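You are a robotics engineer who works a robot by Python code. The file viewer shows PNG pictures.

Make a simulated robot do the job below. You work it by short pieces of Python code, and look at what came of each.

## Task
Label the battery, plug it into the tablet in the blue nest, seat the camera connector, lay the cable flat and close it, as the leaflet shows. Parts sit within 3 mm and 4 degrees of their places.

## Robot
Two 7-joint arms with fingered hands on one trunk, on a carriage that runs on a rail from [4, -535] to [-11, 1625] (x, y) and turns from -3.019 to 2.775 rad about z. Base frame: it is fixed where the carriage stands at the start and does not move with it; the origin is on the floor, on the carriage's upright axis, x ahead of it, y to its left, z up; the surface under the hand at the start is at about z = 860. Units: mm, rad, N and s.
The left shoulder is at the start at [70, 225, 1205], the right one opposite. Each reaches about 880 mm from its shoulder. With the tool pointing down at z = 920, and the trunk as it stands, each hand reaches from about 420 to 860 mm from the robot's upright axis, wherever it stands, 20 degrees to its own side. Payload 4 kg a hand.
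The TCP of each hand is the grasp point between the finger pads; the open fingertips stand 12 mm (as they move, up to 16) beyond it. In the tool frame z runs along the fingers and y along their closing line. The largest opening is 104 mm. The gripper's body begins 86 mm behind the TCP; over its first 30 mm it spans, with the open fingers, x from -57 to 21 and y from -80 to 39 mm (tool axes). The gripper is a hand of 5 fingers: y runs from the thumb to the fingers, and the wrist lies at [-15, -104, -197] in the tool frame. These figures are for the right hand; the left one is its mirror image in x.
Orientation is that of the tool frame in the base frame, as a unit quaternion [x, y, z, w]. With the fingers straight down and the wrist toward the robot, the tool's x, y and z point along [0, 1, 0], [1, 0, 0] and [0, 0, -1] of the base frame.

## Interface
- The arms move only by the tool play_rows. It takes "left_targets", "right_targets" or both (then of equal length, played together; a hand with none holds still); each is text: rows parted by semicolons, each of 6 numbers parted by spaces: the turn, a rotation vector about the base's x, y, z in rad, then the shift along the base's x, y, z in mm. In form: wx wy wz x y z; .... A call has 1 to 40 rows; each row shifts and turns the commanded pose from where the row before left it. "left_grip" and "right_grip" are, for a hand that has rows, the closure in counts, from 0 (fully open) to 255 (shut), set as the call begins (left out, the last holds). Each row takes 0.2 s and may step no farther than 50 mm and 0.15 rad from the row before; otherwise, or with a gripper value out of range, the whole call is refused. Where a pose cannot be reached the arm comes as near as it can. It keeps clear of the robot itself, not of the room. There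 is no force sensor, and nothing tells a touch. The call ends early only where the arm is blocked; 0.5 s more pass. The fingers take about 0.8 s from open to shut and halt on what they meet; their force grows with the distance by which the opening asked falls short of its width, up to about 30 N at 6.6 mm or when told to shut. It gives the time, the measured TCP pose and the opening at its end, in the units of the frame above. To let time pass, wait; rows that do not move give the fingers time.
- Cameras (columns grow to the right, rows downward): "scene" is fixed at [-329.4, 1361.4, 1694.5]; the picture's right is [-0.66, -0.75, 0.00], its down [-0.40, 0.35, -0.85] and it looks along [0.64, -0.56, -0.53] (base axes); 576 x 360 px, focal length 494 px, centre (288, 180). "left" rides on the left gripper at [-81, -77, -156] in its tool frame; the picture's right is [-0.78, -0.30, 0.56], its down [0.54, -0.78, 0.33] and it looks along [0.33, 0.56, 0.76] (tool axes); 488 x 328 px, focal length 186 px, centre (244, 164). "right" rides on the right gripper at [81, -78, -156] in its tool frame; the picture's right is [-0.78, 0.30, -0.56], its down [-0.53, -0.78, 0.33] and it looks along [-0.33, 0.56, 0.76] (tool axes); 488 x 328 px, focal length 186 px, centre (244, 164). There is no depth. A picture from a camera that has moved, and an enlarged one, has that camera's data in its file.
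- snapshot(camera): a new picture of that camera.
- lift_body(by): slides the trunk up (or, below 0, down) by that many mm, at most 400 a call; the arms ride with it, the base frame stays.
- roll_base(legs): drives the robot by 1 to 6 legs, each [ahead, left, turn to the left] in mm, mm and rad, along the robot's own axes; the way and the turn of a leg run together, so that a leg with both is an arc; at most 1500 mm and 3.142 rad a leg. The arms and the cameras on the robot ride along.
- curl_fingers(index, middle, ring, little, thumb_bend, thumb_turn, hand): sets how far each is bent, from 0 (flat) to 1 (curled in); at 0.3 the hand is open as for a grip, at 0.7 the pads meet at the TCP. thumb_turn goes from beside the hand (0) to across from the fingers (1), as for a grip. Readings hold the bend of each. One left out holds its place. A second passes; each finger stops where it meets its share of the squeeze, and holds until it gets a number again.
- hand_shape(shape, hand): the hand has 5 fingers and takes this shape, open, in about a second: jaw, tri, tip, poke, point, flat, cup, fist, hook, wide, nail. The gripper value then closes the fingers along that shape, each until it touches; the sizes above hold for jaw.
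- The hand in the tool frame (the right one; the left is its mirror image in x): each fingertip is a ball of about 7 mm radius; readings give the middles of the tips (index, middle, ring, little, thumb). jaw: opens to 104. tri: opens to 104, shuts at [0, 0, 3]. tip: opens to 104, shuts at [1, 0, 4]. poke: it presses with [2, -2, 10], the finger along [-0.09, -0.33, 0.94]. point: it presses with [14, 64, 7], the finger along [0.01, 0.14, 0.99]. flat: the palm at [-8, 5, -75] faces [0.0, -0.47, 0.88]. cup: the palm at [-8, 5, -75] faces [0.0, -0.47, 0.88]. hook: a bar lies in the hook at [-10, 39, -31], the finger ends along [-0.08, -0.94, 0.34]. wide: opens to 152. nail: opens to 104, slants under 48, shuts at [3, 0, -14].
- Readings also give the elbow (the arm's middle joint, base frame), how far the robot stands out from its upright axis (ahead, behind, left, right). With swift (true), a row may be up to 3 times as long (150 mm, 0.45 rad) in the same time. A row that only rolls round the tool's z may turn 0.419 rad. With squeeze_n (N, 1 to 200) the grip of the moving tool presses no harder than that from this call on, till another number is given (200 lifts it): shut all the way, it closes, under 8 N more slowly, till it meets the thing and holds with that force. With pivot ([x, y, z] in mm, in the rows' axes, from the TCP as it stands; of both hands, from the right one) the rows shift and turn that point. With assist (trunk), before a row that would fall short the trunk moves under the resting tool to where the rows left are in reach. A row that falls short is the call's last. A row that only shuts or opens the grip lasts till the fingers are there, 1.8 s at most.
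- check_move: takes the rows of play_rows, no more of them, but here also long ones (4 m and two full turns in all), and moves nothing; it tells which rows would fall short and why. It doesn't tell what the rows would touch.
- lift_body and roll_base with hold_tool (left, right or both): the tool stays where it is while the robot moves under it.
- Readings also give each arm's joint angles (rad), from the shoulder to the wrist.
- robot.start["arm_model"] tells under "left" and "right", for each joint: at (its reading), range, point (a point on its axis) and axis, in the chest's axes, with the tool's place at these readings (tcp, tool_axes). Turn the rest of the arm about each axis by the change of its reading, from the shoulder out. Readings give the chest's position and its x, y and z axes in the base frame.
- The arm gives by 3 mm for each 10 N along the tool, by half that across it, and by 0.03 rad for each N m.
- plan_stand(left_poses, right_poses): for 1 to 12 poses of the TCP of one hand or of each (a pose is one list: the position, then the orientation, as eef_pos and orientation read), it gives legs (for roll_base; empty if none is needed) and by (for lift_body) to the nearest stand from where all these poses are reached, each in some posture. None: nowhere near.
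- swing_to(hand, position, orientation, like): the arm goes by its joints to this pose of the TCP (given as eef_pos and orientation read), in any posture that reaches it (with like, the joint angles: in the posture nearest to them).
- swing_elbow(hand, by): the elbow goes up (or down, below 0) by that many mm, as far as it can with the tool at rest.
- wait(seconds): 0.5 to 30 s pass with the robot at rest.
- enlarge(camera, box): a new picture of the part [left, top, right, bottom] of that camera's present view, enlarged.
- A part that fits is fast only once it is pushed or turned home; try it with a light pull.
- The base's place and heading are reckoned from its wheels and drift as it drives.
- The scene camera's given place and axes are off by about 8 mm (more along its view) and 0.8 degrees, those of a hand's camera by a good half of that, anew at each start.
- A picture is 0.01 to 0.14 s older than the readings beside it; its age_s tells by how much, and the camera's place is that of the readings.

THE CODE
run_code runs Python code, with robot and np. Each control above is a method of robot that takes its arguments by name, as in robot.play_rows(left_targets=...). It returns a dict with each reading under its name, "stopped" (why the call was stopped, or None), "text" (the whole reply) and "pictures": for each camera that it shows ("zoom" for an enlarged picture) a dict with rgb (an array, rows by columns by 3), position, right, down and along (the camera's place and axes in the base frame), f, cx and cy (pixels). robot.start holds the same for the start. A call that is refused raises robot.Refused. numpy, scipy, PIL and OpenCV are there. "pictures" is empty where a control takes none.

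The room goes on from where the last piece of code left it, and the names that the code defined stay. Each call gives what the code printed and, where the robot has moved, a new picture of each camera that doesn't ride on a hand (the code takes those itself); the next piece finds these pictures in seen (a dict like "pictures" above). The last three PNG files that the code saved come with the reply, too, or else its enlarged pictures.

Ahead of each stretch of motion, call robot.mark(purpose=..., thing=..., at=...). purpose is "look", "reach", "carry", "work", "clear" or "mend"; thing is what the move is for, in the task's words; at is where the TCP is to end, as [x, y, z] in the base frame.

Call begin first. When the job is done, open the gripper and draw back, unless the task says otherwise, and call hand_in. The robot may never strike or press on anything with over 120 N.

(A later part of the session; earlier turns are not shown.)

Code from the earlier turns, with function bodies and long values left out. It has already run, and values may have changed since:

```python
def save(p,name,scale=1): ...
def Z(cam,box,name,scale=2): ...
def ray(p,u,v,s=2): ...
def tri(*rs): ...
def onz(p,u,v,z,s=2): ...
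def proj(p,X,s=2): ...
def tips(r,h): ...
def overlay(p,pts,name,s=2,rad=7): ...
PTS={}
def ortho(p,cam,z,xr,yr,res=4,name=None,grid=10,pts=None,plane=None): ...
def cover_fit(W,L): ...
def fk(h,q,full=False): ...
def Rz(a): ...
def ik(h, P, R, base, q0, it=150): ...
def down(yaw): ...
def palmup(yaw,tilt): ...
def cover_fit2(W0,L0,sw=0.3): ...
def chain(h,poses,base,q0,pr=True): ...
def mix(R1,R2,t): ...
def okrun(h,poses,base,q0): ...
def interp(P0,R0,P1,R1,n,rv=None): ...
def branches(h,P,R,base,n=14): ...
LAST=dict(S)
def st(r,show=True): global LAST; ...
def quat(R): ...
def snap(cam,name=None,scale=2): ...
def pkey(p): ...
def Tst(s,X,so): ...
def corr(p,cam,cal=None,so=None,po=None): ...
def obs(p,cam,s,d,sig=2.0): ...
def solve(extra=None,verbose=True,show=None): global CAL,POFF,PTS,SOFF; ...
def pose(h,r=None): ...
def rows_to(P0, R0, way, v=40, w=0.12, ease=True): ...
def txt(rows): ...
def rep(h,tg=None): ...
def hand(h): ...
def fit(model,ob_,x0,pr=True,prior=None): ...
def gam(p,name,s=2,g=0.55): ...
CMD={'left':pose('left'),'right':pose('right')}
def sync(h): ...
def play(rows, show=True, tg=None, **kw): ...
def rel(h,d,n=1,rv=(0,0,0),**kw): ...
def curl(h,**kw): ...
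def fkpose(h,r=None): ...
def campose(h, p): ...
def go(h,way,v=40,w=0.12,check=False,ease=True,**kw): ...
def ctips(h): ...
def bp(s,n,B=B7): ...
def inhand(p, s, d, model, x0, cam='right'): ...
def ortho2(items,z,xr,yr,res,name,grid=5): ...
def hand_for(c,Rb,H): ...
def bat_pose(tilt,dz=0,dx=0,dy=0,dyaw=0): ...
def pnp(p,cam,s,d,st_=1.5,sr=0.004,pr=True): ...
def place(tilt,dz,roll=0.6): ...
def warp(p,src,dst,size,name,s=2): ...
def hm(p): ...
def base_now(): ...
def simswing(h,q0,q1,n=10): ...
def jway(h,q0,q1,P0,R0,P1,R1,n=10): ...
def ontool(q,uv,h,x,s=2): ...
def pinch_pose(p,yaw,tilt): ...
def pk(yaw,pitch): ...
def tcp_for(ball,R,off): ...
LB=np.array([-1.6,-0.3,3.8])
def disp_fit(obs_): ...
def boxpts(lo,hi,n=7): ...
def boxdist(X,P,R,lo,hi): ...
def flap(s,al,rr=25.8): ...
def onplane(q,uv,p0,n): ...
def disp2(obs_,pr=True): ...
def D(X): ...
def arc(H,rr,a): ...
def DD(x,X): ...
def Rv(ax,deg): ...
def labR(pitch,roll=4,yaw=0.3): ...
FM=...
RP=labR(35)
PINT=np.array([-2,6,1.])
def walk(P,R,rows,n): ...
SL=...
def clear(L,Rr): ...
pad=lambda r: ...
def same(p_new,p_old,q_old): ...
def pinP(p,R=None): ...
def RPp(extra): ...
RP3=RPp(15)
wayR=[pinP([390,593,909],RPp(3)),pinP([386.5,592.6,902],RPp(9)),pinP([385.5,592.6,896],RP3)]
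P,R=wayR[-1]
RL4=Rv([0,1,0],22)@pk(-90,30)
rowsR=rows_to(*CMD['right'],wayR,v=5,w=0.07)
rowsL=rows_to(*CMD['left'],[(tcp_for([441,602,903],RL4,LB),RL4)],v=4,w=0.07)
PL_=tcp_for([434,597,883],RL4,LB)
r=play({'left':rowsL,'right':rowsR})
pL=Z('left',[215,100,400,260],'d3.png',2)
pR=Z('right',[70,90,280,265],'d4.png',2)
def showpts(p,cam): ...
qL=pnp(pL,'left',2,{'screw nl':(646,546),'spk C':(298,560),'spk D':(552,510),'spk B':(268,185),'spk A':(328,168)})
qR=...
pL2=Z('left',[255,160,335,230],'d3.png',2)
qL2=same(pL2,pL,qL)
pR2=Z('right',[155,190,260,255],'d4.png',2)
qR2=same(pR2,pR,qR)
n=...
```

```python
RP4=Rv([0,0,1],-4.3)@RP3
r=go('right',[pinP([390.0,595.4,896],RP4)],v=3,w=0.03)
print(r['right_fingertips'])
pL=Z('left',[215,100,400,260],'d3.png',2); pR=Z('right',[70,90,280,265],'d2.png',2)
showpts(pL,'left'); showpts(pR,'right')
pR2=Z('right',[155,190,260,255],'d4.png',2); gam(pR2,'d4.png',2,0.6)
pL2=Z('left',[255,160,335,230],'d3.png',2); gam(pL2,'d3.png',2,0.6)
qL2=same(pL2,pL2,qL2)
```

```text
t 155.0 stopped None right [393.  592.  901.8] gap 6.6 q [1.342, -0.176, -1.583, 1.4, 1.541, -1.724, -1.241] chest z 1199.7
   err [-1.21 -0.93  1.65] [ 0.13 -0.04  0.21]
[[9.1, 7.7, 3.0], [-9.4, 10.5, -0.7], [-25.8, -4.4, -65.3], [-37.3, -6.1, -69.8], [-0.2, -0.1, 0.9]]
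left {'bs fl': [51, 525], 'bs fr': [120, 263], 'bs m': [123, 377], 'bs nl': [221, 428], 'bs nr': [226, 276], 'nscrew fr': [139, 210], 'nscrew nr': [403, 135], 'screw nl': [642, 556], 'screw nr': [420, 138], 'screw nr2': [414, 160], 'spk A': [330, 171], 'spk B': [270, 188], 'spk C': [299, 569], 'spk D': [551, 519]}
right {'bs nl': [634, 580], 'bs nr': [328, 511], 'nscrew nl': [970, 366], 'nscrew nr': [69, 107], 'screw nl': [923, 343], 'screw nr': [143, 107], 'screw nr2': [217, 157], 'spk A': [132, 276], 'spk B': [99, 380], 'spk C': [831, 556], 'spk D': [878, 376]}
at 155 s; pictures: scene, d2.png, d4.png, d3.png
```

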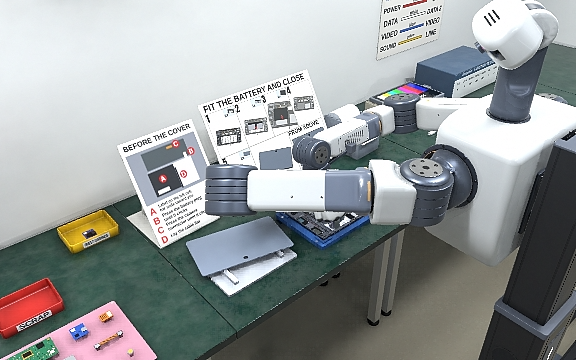

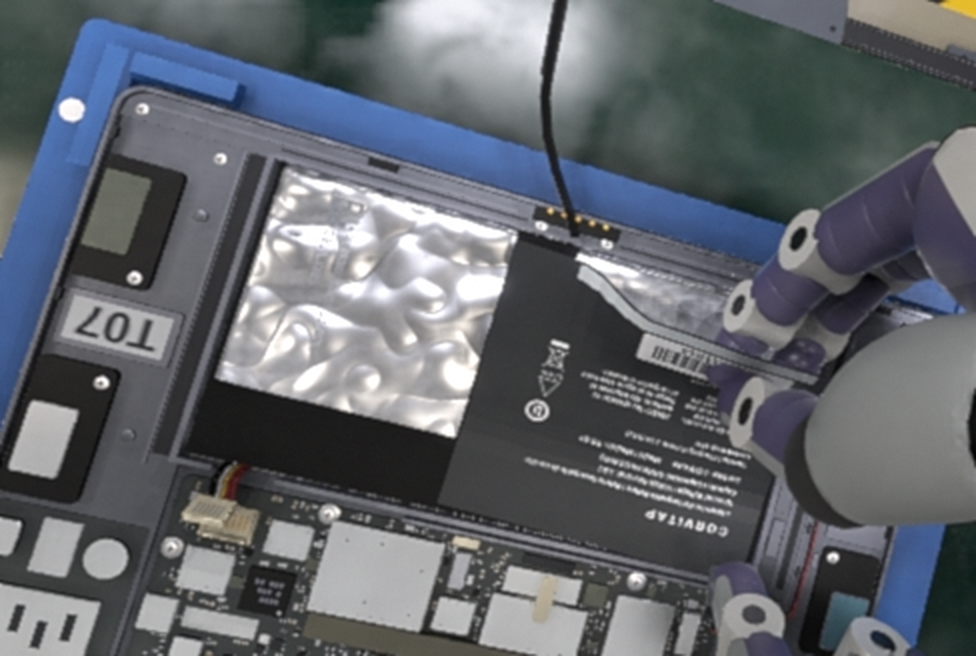

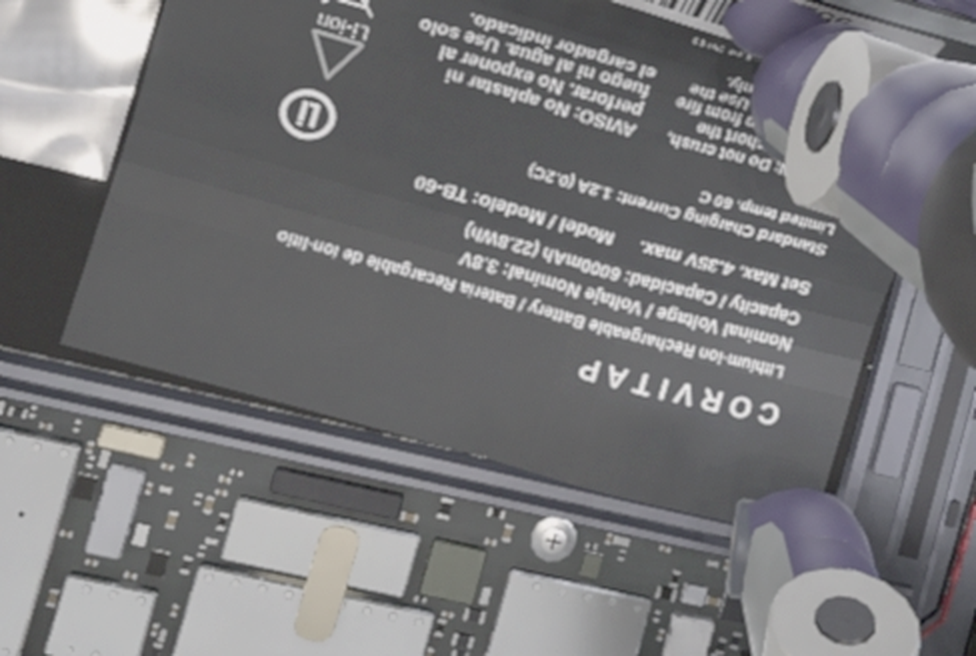

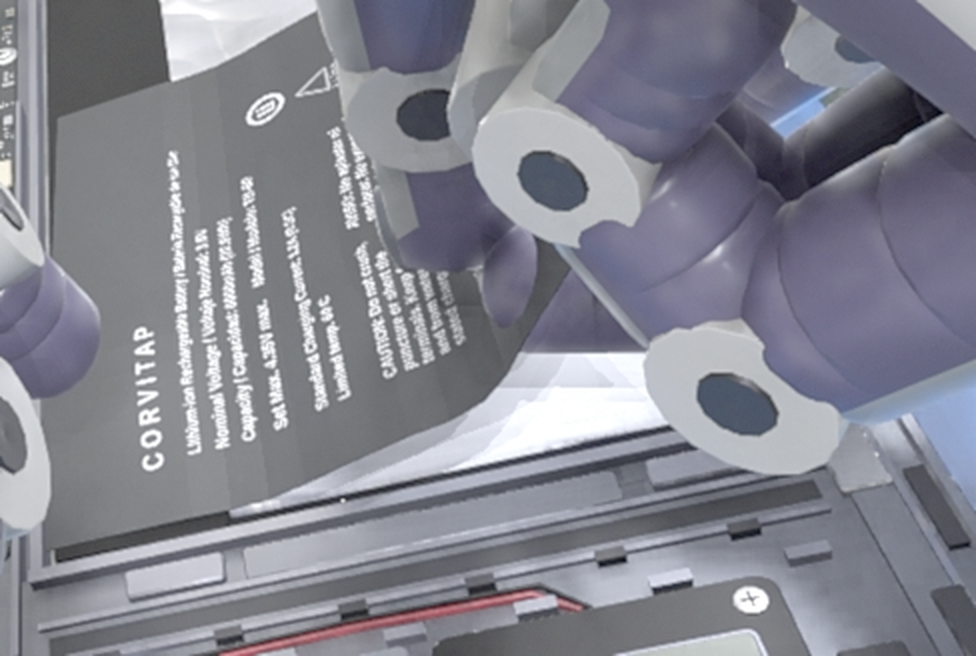

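```python
qR=pnp(pR,'right',2,{'nscrew nr':(71,109),'screw nr':(142,109),'screw nr2':(220,158),'spk A':(134,278),'spk B':(101,382),'bs nl':(636,580),'bs nr':(330,512),'spk C':(833,557)})
qR2=same(pR2,pR,qR)
qL2=pnp(pL2,'left',2,{'spk D':(751,599)},pr=False) if False else same(pL2,pL,qL)
for n,a,b in [('fr',(58,118),(60,343)),('Li',(265,108),(307,113)),('C',(152,463),(769,412)),('P',(146,331),(588,372)),('litio',(174,152),(277,236))]:
    t=tri(ray(qL2,*a),ray(qR2,*b)); print(n,np.round(t[0],1),t[1])
for uv in [(60,343),(250,394),(440,447),(520,470),(720,522),(838,460),(868,345),(107,182)]: print(uv,np.round(onz(qR2,*uv,878.3),1))
for uv in [(52,549),(220,512),(55,562),(231,520),(58,118)]: print('L',uv,np.round(onz(qL2,*uv,878.3),1))
print(np.round(proj(qL2,PTS['spk D'])))
```

```text
pnp [-0.04 -0.44 -0.05] [-0.02 -0.01 -0.1 ] [-1.  0.  2. -0. -2.  0.  0. -1.  0. -0. -0.  1. -0.  0. -0. -0.]
fr [446.1 520.9 878.6] [0.2, 0.2]
Li [414.  539.8 883.5] [0.0, 0.0]
C [435.  600.4 879.7] [0.0, 0.0]
P [434.7 578.4 880.8] [0.4, 0.4]
litio [428.4 540.3 880.3] [0.3, 0.3]
(60, 343) [446.3 520.8 878.3]
(250, 394) [447.  542.3 878.3]
(440, 447) [448.  564.6 878.3]
(520, 470) [448.5 574.2 878.3]
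(720, 522) [449.1 598.7 878.3]
(838, 460) [438.9 610.4 878.3]
(868, 345) [425.  610.1 878.3]
(107, 182) [427.9 520.5 878.3]
L (52, 549) [447.5 608.9 878.3]
L (220, 512) [428.1 608.7 878.3]
L (55, 562) [447.1 610.9 878.3]
L (231, 520) [427.  610.2 878.3]
L (58, 118) [446.  520.5 878.3]
[752. 603.]
at 155 s; pictures: none, as the robot has not moved
```

```python
RP5=Rv([0,0,1],1.2)@RP4
rowsR=rows_to(*CMD['right'],[pinP([388.6,595.5,896],RP5)],v=1,w=0.02,ease=False)
rowsL=rows_to(*CMD['left'],[(tcp_for([434.5,597.5,893],RL4,LB),RL4),(tcp_for([434,597,886],RL4,LB),RL4),(tcp_for([434,597,880.5],RL4,LB),RL4)],v=4,ease=False)
print(len(rowsR),len(rowsL))
robot.mark(purpose='work',thing='label (press it on)',at=np.round(tcp_for([434,597,881],RL4,LB)).tolist())
r=play({'left':rowsL,'right':rowsR})
print(r['right_fingertips'],tips(r,'left')[0])
pR=Z('right',[70,90,280,265],'d2.png',2)
showpts(pR,'right')
pR2=Z('right',[155,190,260,255],'d4.png',2); gam(pR2,'d4.png',2,0.6)
pL2=Z('left',[225,140,335,230],'d3.png',2); gam(pL2,'d3.png',2,0.6)
```

```text
2 7
t 156.9 stopped None left [436.6 597.7 886.7] gap 0.4 q [1.553, 0.86, -2.206, 1.618, 0.002, 0.866, 1.438] chest z 1199.8
   err [-0.17 -0.94  3.61] [-0.27 -0.   -0.24]
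t 156.9 stopped None right [393.3 595.8 902. ] gap 6.6 q [1.342, -0.178, -1.587, 1.4, 1.538, -1.724, -1.257] chest z 1199.8
   err [0.44 2.68 1.85] [0.31 0.01 0.06]
[[9.1, 7.7, 3.0], [-8.0, 9.1, -0.7], [-25.8, -4.4, -65.3], [-37.3, -6.1, -69.8], [0.9, -1.7, 0.8]] [434.82 594.46 886.34]
right {'bs fr': [129, 651], 'bs nl': [630, 576], 'bs nr': [326, 500], 'nscrew nl': [970, 368], 'nscrew nr': [76, 92], 'screw nl': [924, 345], 'screw nr': [150, 93], 'screw nr2': [222, 144], 'spk A': [136, 261], 'spk B': [100, 365], 'spk C': [828, 556], 'spk D': [879, 377]}
at 157 s; pictures: scene, d2.png, d4.png, d3.png
```

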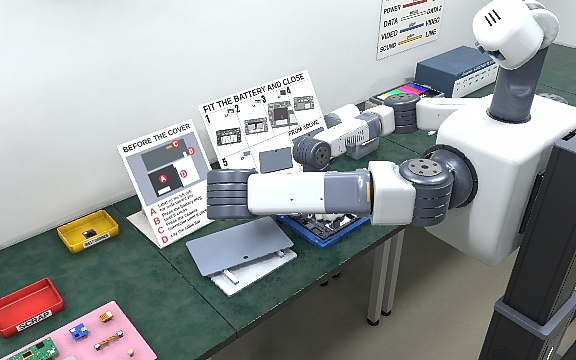

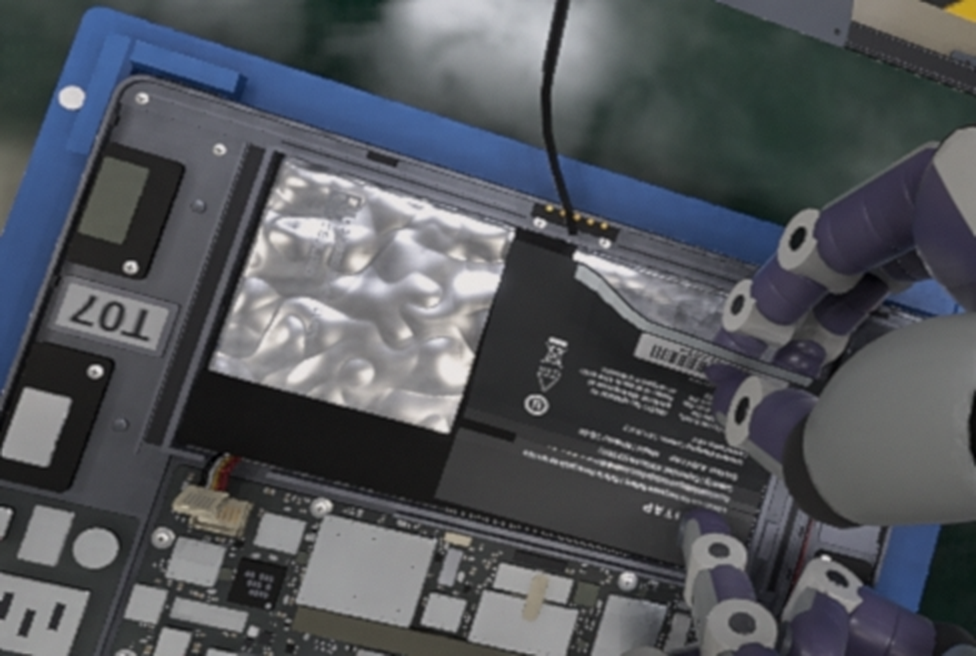

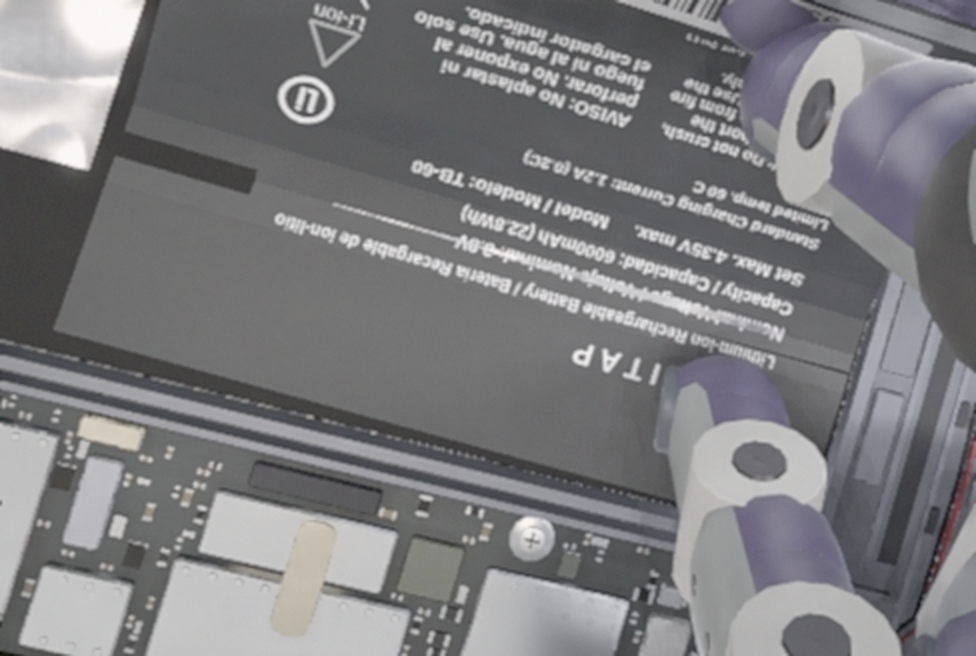

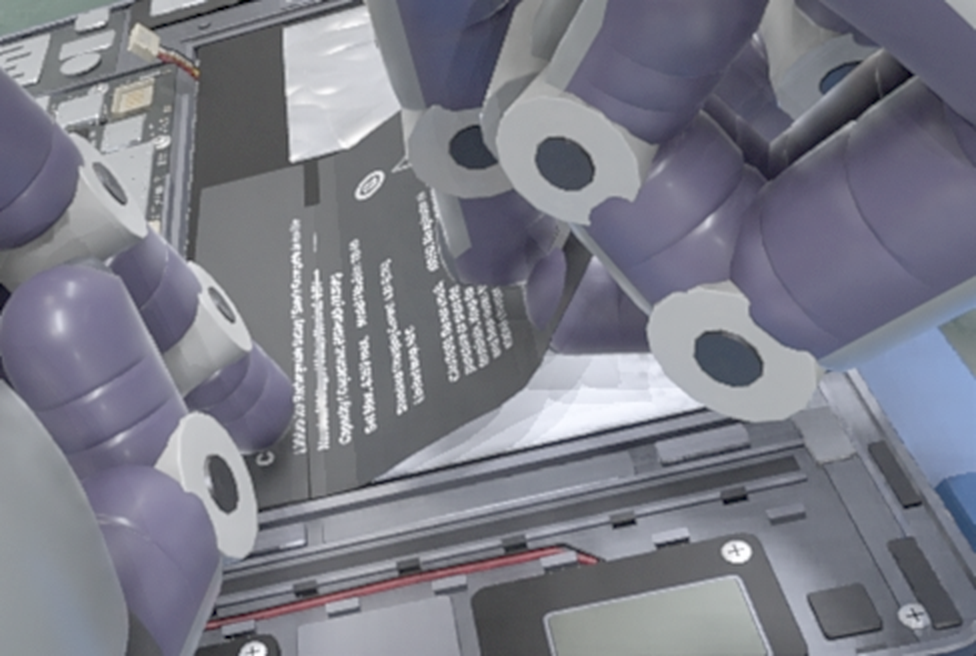

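```python
qR=pnp(pR,'right',2,{'nscrew nr':(71,97),'screw nr':(142,98),'screw nr2':(219,149),'spk A':(131,267),'spk B':(95,371),'bs nl':(627,581),'bs nr':(321,507)})
qR2=same(pR2,pR,qR)
for uv in [(54,328),(115,157),(250,385),(440,440),(670,497),(838,420),(868,300)]: print(uv,np.round(onz(qR2,*uv,878.1),1))
print(np.round(CMD['right'][0],1))
```

```text
pnp [-1.29  0.34 -0.19] [ 0.03  0.1  -0.03] [-0. -0.  3.  0. -1.  0. -0. -0.  0.  0.  0.  0.  1. -0.]
(54, 328) [445.4 521.9 878.1]
(115, 157) [425.6 522.3 878.1]
(250, 385) [446.2 544.3 878.1]
(440, 440) [446.9 566.6 878.1]
(670, 497) [446.7 594.3 878.1]
(838, 420) [433.1 611.1 878.1]
(868, 300) [418.6 610.3 878.1]
[392.9 593.1 900.1]
at 157 s; pictures: none, as the robot has not moved
```

```python
robot.mark(purpose='clear',thing='label',at=[368,596,910])
rowsR=[np.array([0,0,0,0,0,1.]),np.zeros(6),np.array([0,0,0,-4,0,1.5]),np.array([0,0,0,-7,1,2.]),np.array([0,0,0,-7,1,2.5]),np.array([0,0,0,-7,1,3.])]
r=play({'right':rowsR},right_grip=220)
print(r['right_fingertips'],tips(r,'left')[0]); rep('left',CMD['left'])
pR=Z('right',[70,90,280,265],'d2.png',2); gam(pR,'d2.png',2,0.7)
pL2=Z('left',[225,130,375,240],'d3.png',2); gam(pL2,'d3.png',2,0.6)
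```

```text
t 158.7 stopped None right [366.2 595.7 911.5] gap 10.9 q [1.342, -0.185, -1.574, 1.478, 1.552, -1.74, -1.171] chest z 1199.7
   err [-1.66 -0.42  1.35] [ 0.22 -0.06  0.05]
[[7.6, 11.0, 2.9], [-9.4, 7.1, -0.2], [-25.8, -4.4, -65.3], [-37.3, -6.1, -69.8], [1.2, -4.6, 0.4]] [433.89 595.1  885.61]
t 158.7 stopped None left [436.3 599.1 886.5] gap 0.4 q [1.552, 0.86, -2.204, 1.616, 0.002, 0.864, 1.438] chest z 1199.7
   err [-0.47  0.46  3.41] [-0.11 -0.05 -0.01]
at 159 s; pictures: scene, d2.png, d3.png
```

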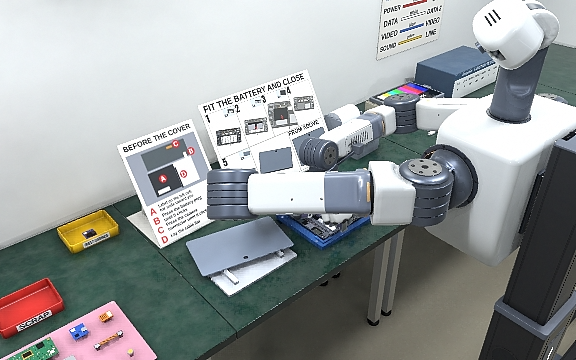

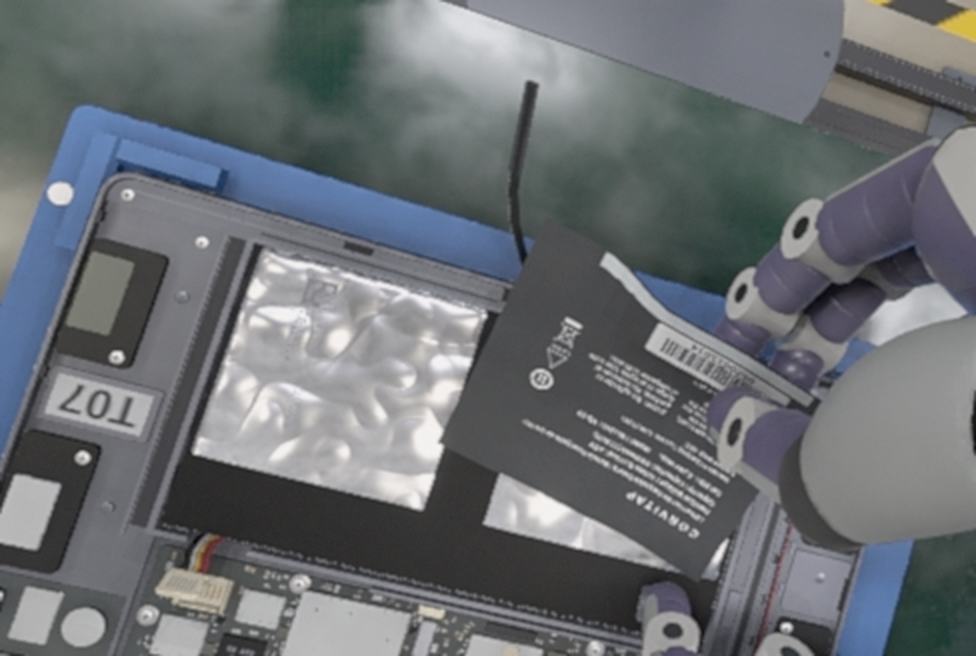

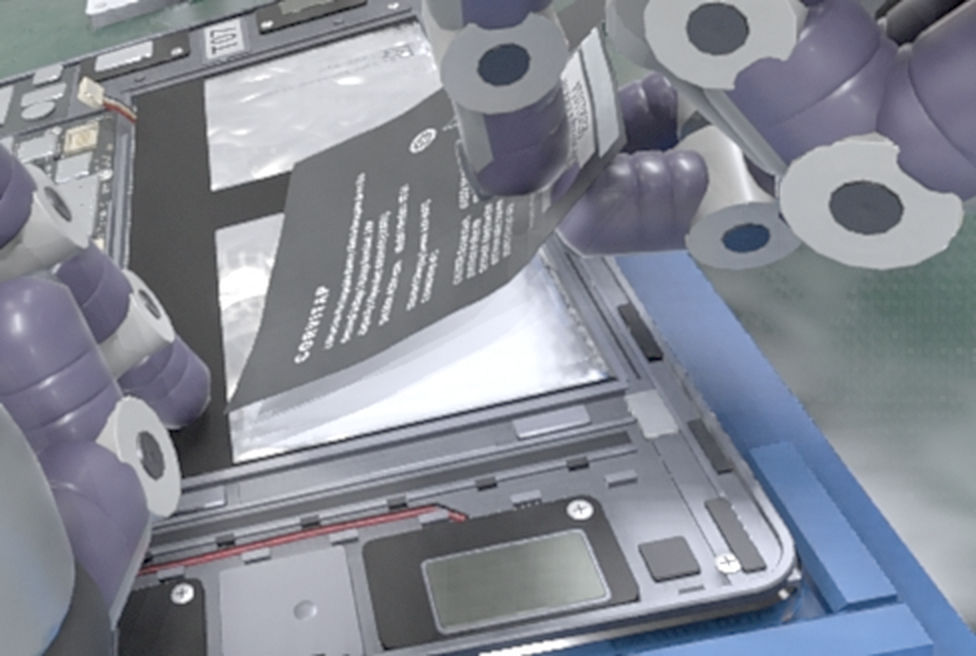

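```python
robot.mark(purpose='mend',thing='label (it clung to the fingers)',at=[368,596,910])
rowsL=rows_to(*CMD['left'],[(tcp_for([436,599,892],RL4,LB),RL4),(tcp_for([443,604,903],RL4,LB),RL4)],v=8)
r=play({'left':rowsL,'right':[np.zeros(6)]},right_grip=255,squeeze_n=10)
print(r['right_fingertips'],r['right_bend'])
pL=Z('left',[215,100,400,260],'d1.png',2); pR=Z('right',[70,90,280,265],'d2.png',2)
showpts(pL,'left'); showpts(pR,'right')
pR2=Z('right',[165,140,280,250],'d4.png',2); gam(pR2,'d4.png',2,0.6)
pL2=Z('left',[255,130,375,240],'d3.png',2); gam(pL2,'d3.png',2,0.6)
```

```text
t 160.8 stopped None left [445.2 604.6 905. ] gap 0.4 q [1.6, 0.873, -2.21, 1.614, -0.009, 0.894, 1.484] chest z 1199.6
   err [-0.57 -1.04 -0.59] [ 0.09  0.18 -0.11]
t 160.8 stopped None right [366.7 595.8 911.2] gap 4.1 q [1.342, -0.185, -1.573, 1.478, 1.552, -1.74, -1.171] chest z 1199.6
   err [-1.16 -0.32  1.05] [ 0.22 -0.06  0.05]
[[8.3, 4.9, 3.0], [-8.3, 10.0, 2.3], [-24.6, -5.5, -64.1], [-37.3, -6.1, -69.8], [-0.1, -4.9, 1.2]] [0.71, 0.69, 1.0, 1.0, 0.72, 1.0]
left {'bs fl': [46, 520], 'bs fr': [115, 260], 'bs m': [118, 373], 'bs nl': [216, 423], 'bs nr': [221, 272], 'nscrew fr': [134, 207], 'nscrew nr': [398, 132], 'screw nl': [631, 547], 'screw nr': [415, 134], 'screw nr2': [408, 157], 'spk A': [324, 168], 'spk B': [265, 185], 'spk C': [292, 561], 'spk D': [542, 511]}
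right {'bs nl': [601, 649], 'bs nr': [307, 582], 'nscrew nl': [933, 441], 'nscrew nr': [66, 191], 'screw nl': [886, 421], 'screw nr': [137, 193], 'screw nr2': [207, 240], 'spk A': [124, 355], 'spk B': [90, 456], 'spk C': [793, 628], 'spk D': [842, 454]}
at 161 s; pictures: scene, d2.png, d4.png, d3.png
```

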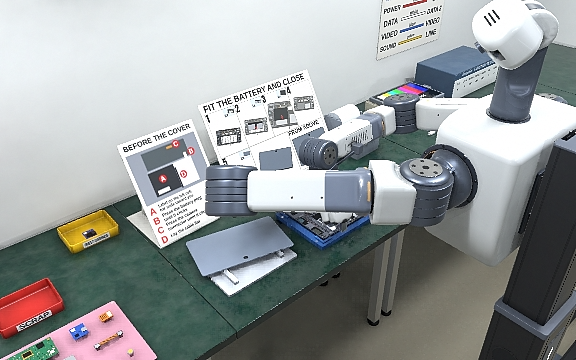

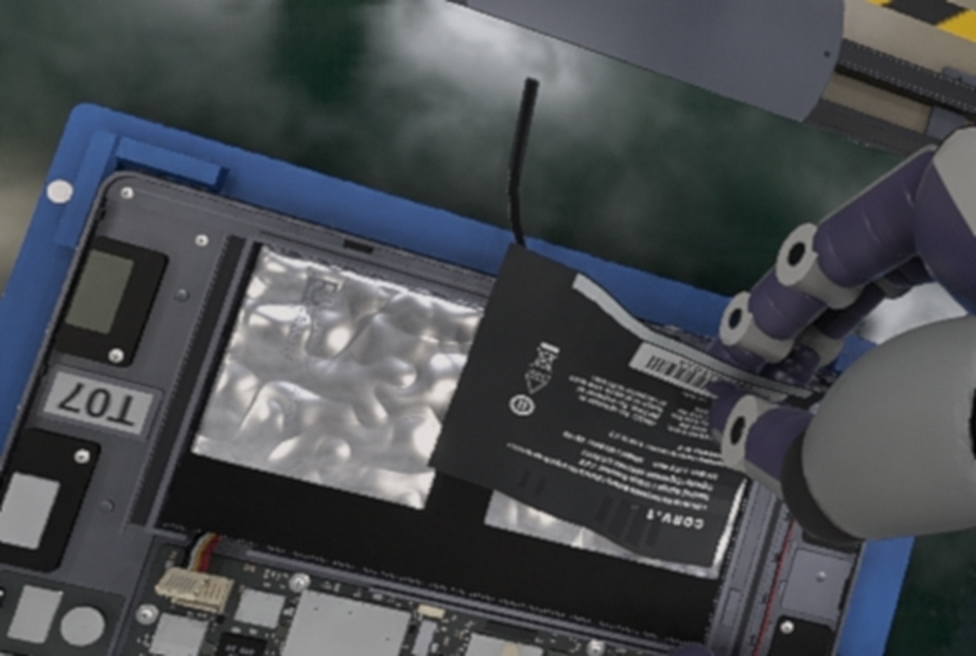

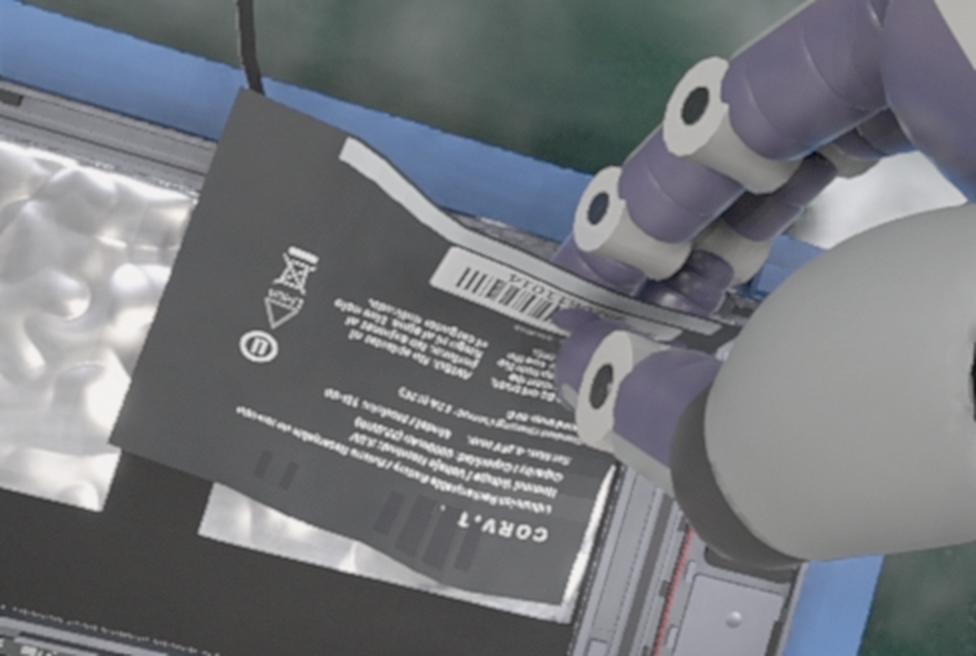

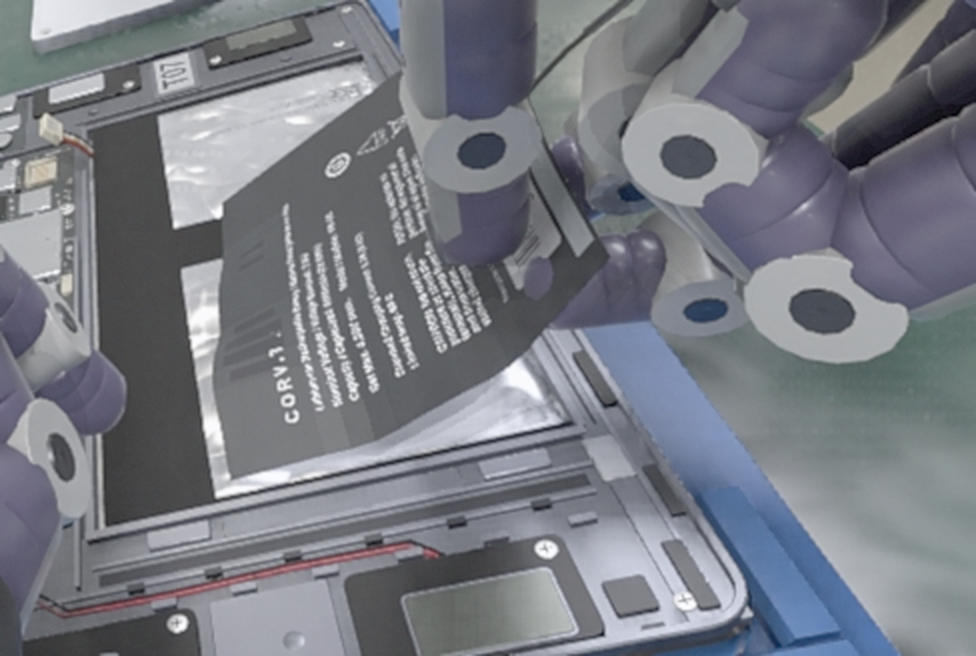

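```python
qR=pnp(pR,'right',2,{'nscrew nr':(59,191),'screw nr':(127,193),'screw nr2':(201,240),'spk A':(116,355),'spk B':(82,456),'bs nl':(595,648),'bs nr':(299,581),'spk C':(787,627)})
qR2=same(pR2,pR,qR)
qL2=corr(pL2,'left'); print({k:np.round(proj(qL2,PTS[k])) for k in ['spk C','spk D','screw nl','spk A','spk B','screw nr2']})
qL2=pnp(pL2,'left',2,{'spk C':(177,623),'spk D':(546,548),'screw nl':(684,601),'spk B':(133,86),'spk A':(217,60),'screw nr2':(338,44)})
for n,a,b in [('fl',(233,477),(560,606)),('fr',(224,202),(108,441)),('Li',(336,165),(258,346)),('C',(291,414),(540,534)),('stripe fl',(580,256),(710,335)),('litio',(286,206),(238,408))]:
    t=tri(ray(qL2,*a),ray(qR2,*b)); print(n,np.round(t[0],1),t[1])
print(tips(LAST,'right')[[0,1,4]], CMD['right'][0]+CMD['right'][1]@PINT)
```

```text
pnp [-0.3   1.64  0.38] [ 0.08  0.02 -0.07] [-0. -1.  2. -0. -1.  0. -0.  0. -0. -0.  0.  1.  1.  0. -0. -0.]
{'spk C': array([158., 638.]), 'spk D': array([522., 565.]), 'screw nl': array([651., 617.]), 'spk A': array([205.,  66.]), 'spk B': array([118.,  91.]), 'screw nr2': array([327.,  49.])}
pnp [ 3.62  1.05 -3.37] [-0.46 -0.04  0.03] [ 1.  1.  1.  1. -4. -1. -3. -1.  0.  0.  2. -1.]
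fl [423.2 606.8 879.1] [0.2, 0.2]
fr [414.5 517.8 880.6] [0.1, 0.1]
Li [388.4 539.2 895.3] [0.3, 0.3]
C [410.5 598.3 882.5] [0.2, 0.2]
stripe fl [363.2 610.8 911.6] [0.0, 0.0]
litio [401.  538.6 888. ] [0.1, 0.1]
[[361.49 587.73 908.09]
 [361.19 604.25 902.69]
 [371.48 594.85 912.49]] [363.6 598.5 906. ]
at 161 s; pictures: none, as the robot has not moved
```

```python
print(CMD); print(RP5)
pr=robot.snapshot(camera='right'); pl=robot.snapshot(camera='left')
print(pr.keys())
```

```text
{'left': (array([445.77, 605.64, 905.59]), array([[ 0.93,  0.19, -0.32],
       [ 0.  , -0.87, -0.5 ],
       [-0.37,  0.46, -0.8 ]])), 'right': (array([367.86, 596.12, 910.15]), array([[-0.27, -0.87,  0.42],
       [-0.94,  0.14, -0.32],
       [ 0.22, -0.48, -0.85]]))}
[[-0.27 -0.87  0.42]
 [-0.94  0.14 -0.32]
 [ 0.22 -0.48 -0.85]]
dict_keys(['stopped', 'text', 'taken', 'pictures'])
at 161 s; pictures: none, as the robot has not moved
```

```python
save(pr['pictures']['right'],'r_full.png',2)
pr1=Z('right',[70,90,280,265],'r1.png',2)
pl1=Z('left',[215,100,400,260],'l1.png',2)
```

```text
at 161 s; pictures: r_full.png, r1.png, l1.png
```

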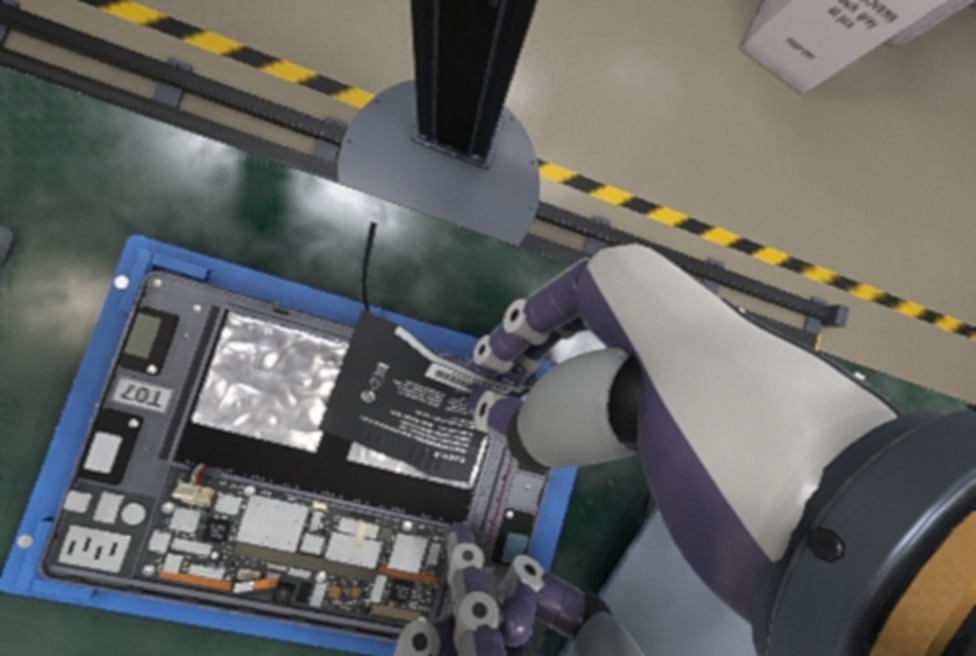

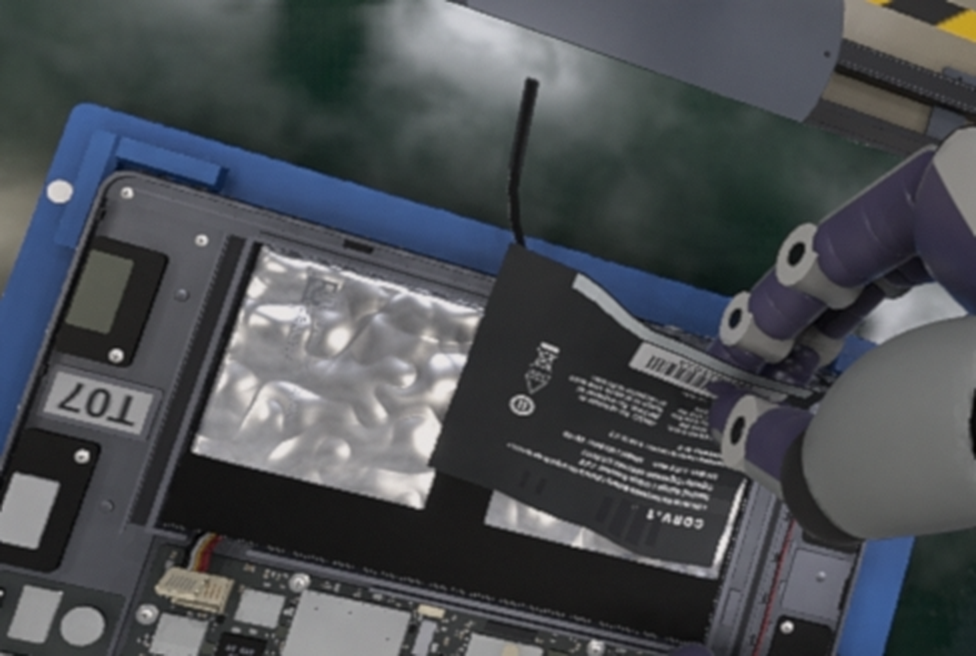

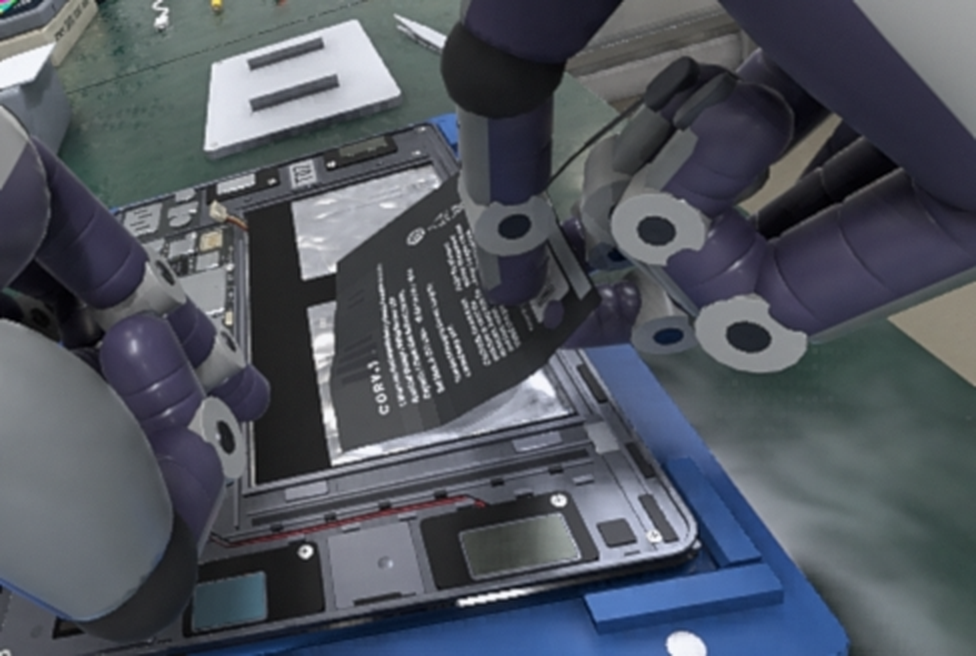

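```python
RP6=Rv([0,0,1],3.0)@RP5
tgt=pinP((383.5,598.0,897),RP6)
print(clear(CMD['left'],tgt))
go('right',[tgt],v=8,check=True)
robot.mark(purpose='carry',thing='label',at=[float(x) for x in tgt[0]])
r=go('right',[tgt],v=7)
pr1=Z('right',[70,90,280,265],'r1.png',2)
pl1=Z('left',[215,100,400,260],'l1.png',2)
print(showpts(pr1,'right')); print(showpts(pl1,'left'))
```

```text
(41, 1, 14)
4 every row is in reach
right fingertips at the last pose, as now bent (base frame): [[382.0, 588.0, 899.0], [381.0, 604.0, 894.0], [370.0, 638.0, 955.0], [370.0, 651.0, 956.0], [392.0, 595.0, 904.0]]
t 162.2 stopped None right [386.8 596.1 902.3] gap 4.5 q [1.34, -0.185, -1.587, 1.419, 1.534, -1.737, -1.276] chest z 1199.7
   err [-1.08  0.25  1.15] [ 0.07  0.17 -0.23]
right {'bs fr': [110, 646], 'bs nl': [612, 592], 'bs nr': [313, 504], 'nscrew nl': [961, 399], 'nscrew nr': [88, 88], 'screw nl': [915, 374], 'screw nr': [161, 93], 'screw nr2': [229, 146], 'spk A': [138, 258], 'spk B': [97, 360], 'spk C': [810, 581], 'spk D': [869, 404]}
None
left {'bs fl': [46, 520], 'bs fr': [116, 260], 'bs m': [119, 373], 'bs nl': [216, 424], 'bs nr': [221, 272], 'nscrew fr': [135, 207], 'nscrew nr': [398, 132], 'screw nl': [632, 547], 'screw nr': [415, 134], 'screw nr2': [409, 157], 'spk A': [325, 168], 'spk B': [265, 185], 'spk C': [293, 562], 'spk D': [543, 512]}
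None
at 162 s; pictures: scene, r1.png, l1.png
```

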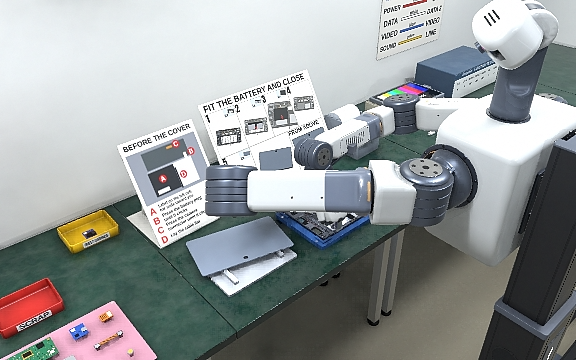

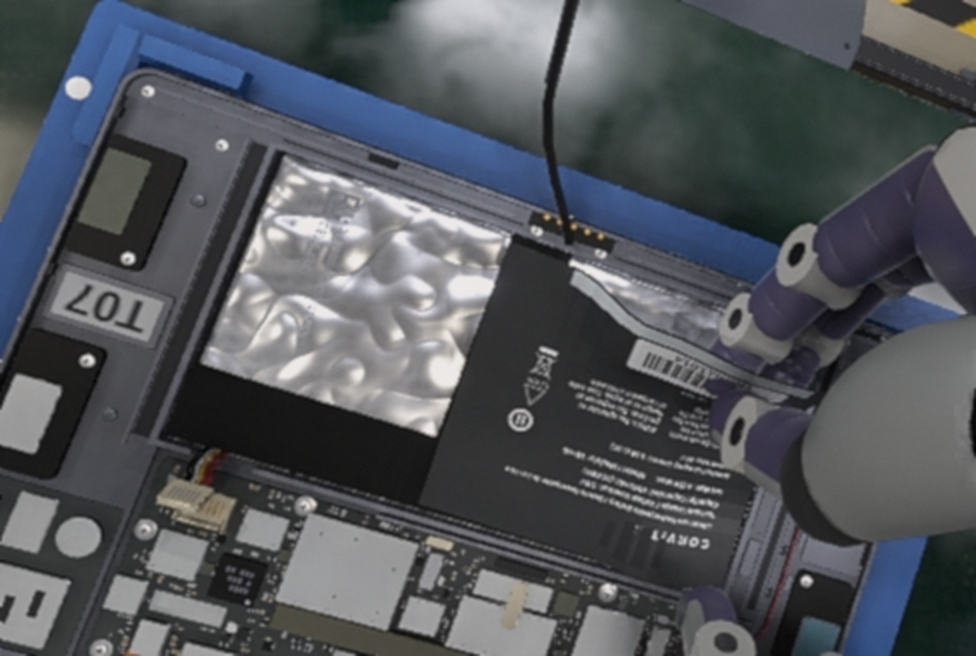

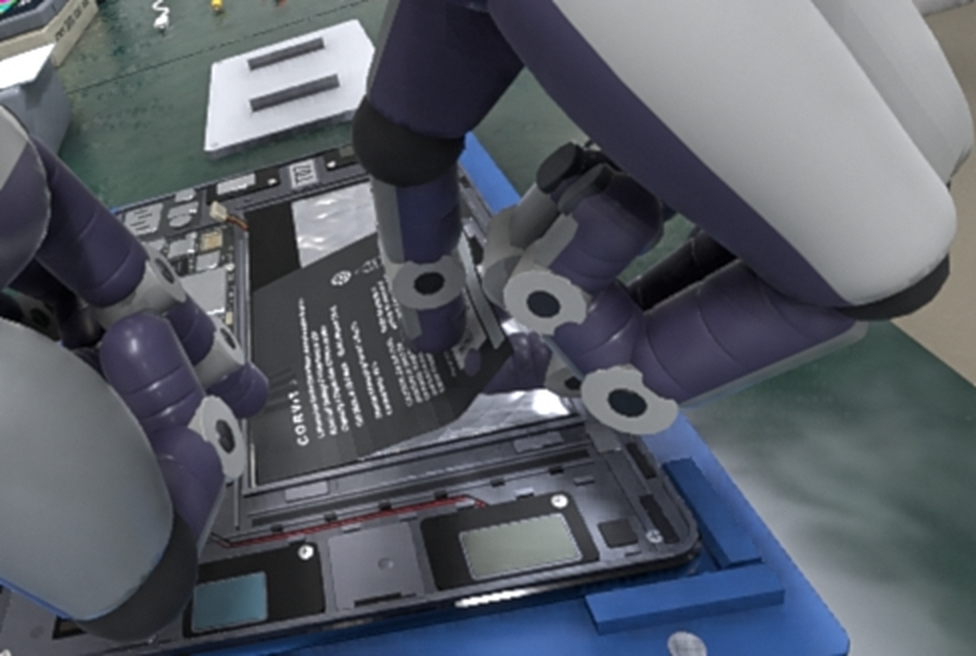

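```python
pr2=Z('right',[150,185,260,258],'r2.png',2); gam(pr2,'r2.png',2,0.55)
pl2=Z('left',[255,160,335,230],'l2.png',2); gam(pl2,'l2.png',2,0.55)
print(pr2['rgb'].shape,pl2['rgb'].shape)
print({k:np.round(v,1) for k,v in PTS.items()})
```

```text
(328, 488, 3) (328, 488, 3)
{'L0': array([ 366.7,  458.2, 1097.9]), 'L1': array([ 368.6,  474.3, 1096.3]), 'L2': array([ 369.5,  491.7, 1100.4]), 'L3': array([ 366.1,  507. , 1119.4]), 'L4': array([ 250.6,  463.9, 1098. ]), 'R0': array([ 675.6,   33.7, 1091. ]), 'R1': array([ 677.7,   15.9, 1090.1]), 'R2': array([ 676.8,   -1. , 1094.1]), 'Rb0': array([ 379.6,  387.8, 1006.4]), 'Rb1': array([ 393.4,  399.3, 1005.9]), 'Rb2': array([ 407.7,  407.8, 1010. ]), 'bar': array([447. , 282. , 873.6]), 'bar2': array([391.5, 281.1, 872. ]), 'bat BL': array([483.9, 407.7, 874.9]), 'bat BR': array([335.2, 359. , 872.6]), 'bat T1': array([447.2, 311.1, 870.2]), 'bat T2': array([430.5, 305.5, 869.9]), 'bat T3': array([427.7, 368.5, 874. ]), 'bat T4': array([411.4, 363. , 873.3]), 'bat TL': array([508.4, 331.7, 871. ]), 'bat TR': array([361.2, 282.7, 868.2]), 'bs fl': array([504.8, 604. , 876.4]), 'bs fr': array([505.6, 460.1, 876.4]), 'bs m': array([492.1, 543.4, 876.4]), 'bs nl': array([455.7, 580.2, 876.4]), 'bs nr': array([456. , 494.1, 876.4]), 'cable base': array([360.1, 532.4, 882.5]), 'cable tip0': array([306.2, 519. , 913.3]), 'cam': array([503.5, 526.9, 878.7]), 'camconn0': array([498.6, 508.3, 884.5]), 'lab fl': array([635.1, 268.6, 920.1]), 'lab fr': array([638.2, 181.4, 920.3]), 'lab nl': array([557.5, 264.9, 919.7]), 'lab nr': array([561.3, 177.9, 920.6]), 'liner fl': array([666.6, 274.6, 920.2]), 'liner fr': array([670.3, 179.2, 920.2]), 'liner nl': array([580.9, 269.7, 920. ]), 'nscrew fl': array([503.8, 667. , 872.5]), 'nscrew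 fr': array([505.9, 400. , 872.5]), 'nscrew nl': array([368.1, 665.7, 872.4]), 'nscrew nr': array([369.8, 398.9, 872.4]), 'plug0': array([464.9, 415.1, 883.2]), 'screw fl': array([507.3, 646.5, 877.8]), 'screw nl': array([365.7, 646. , 877.8]), 'screw nr': array([364.4, 419.3, 877.9]), 'screw nr2': array([371.5, 439.9, 877.7]), 'sock': array([463.9, 470.1, 877.6]), 'spk A': array([407.6, 430.9, 879. ]), 'spk B': array([435.7, 431.7, 879.1]), 'spk C': array([435., 635., 879.]), 'spk D': array([379.3, 634.5, 879. ]), 'wscrew': array([471.7, 156.6, 866.6])}
at 162 s; pictures: r2.png, l2.png
```

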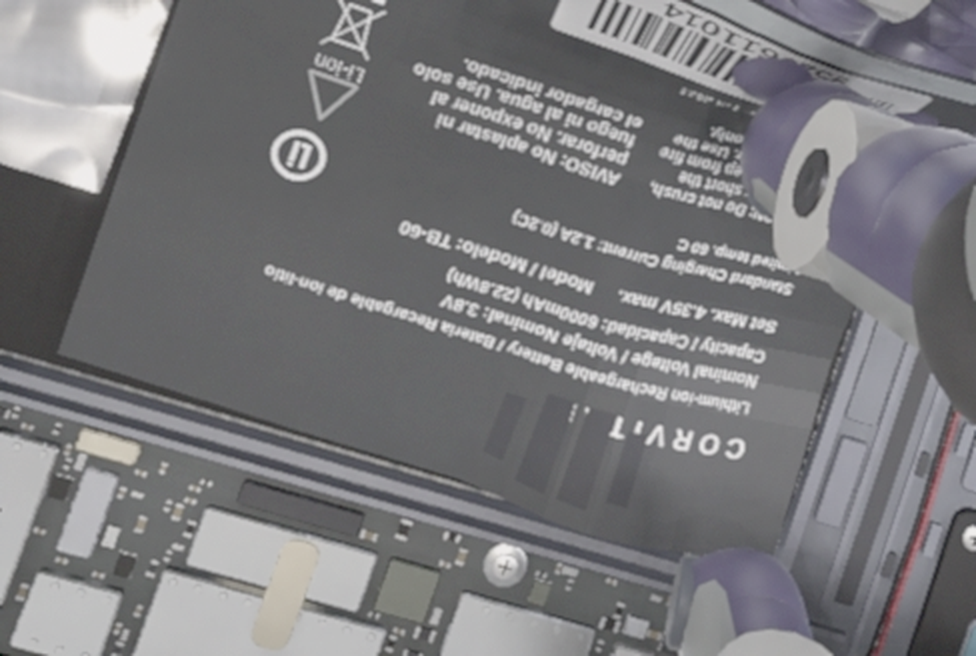

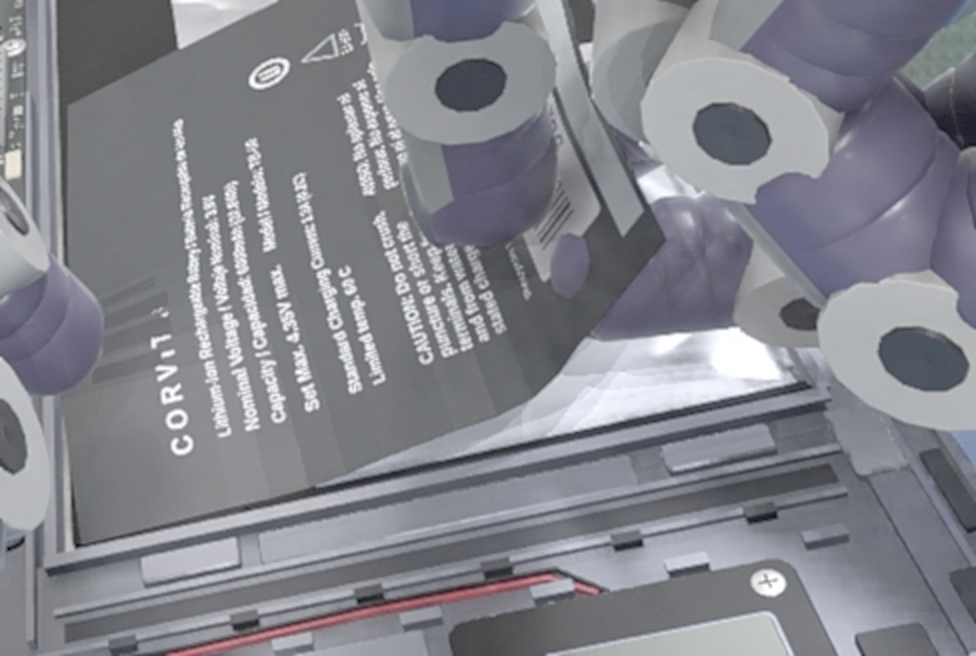

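```python
qr=pnp(pr1,'right',2,{'screw nr':(148,91),'screw nr2':(222,145),'spk B':(87,360),'spk A':(128,259),'bs nr':(306,506),'bs nl':(608,592),'spk C':(806,581),'nscrew nr':(77,88),'bs fr':(100,650)})
ql=pnp(pl1,'left',2,{'screw nl':(654,537),'spk D':(560,501),'spk C':(306,551),'spk B':(272,181)})
qr2=same(pr2,pr1,qr); ql2=same(pl2,pl1,ql)
print('check', proj(qr2,PTS['bs nl'],2), proj(ql2,PTS['spk D'],2))
print('fr',tri(ray(qr2,57,354),ray(ql2,68,104)), onz(qr2,57,354,878.5), onz(ql2,68,104,878.5))
print('fl',onz(ql2,80,544,878.5),onz(ql2,80,544,879.5))
print('Li',tri(ray(qr2,298,155),ray(ql2,269,73)))
print('C',tri(ray(qr2,737,448),ray(ql2,181,447)))
print('left edge',onz(ql2,318,487,878.5),onz(qr2,790,540,878.5),onz(qr2,836,375,878.5))
print('right edge',onz(qr2,172,0,878.5),onz(qr2,100,230,878.5))
print('far edge',onz(qr2,500,496,878.5),onz(qr2,300,432,878.5))
```

```text
pnp [ 0.08  0.57 -0.81] [ 0.24  0.1  -0.15] [ 2.  1. -2.  0. -0.  1. -0. -0. -0. -1. -0.  1.  0.  0. -0. -1.  1. -1.]
pnp [ 3.66  0.15 -2.45] [-0.09 -0.05  0.03] [-2. -0.  0.  0.  1.  1.  0. -2.]
check [504.76 565.22] [770.5 583.3]
fr (array([445.91, 522.26, 879.63]), [0.0, 0.0]) [446.31 522.06 878.5 ] [446.23 520.42 878.5 ]
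fl [446.08 611.24 878.5 ] [445.8  612.22 879.5 ]
Li (array([414.2 , 540.59, 887.67]), [0.1, 0.1])
C (array([433.11, 601.88, 880.46]), [0.2, 0.2])
left edge [419.   610.29 878.5 ] [442.25 612.55 878.5 ] [421.34 611.15 878.5 ]
right edge [403.39 519.72 878.5 ] [431.33 521.54 878.5 ]
far edge [447.26 576.59 878.5 ] [446.83 551.47 878.5 ]
at 162 s; pictures: none, as the robot has not moved
```

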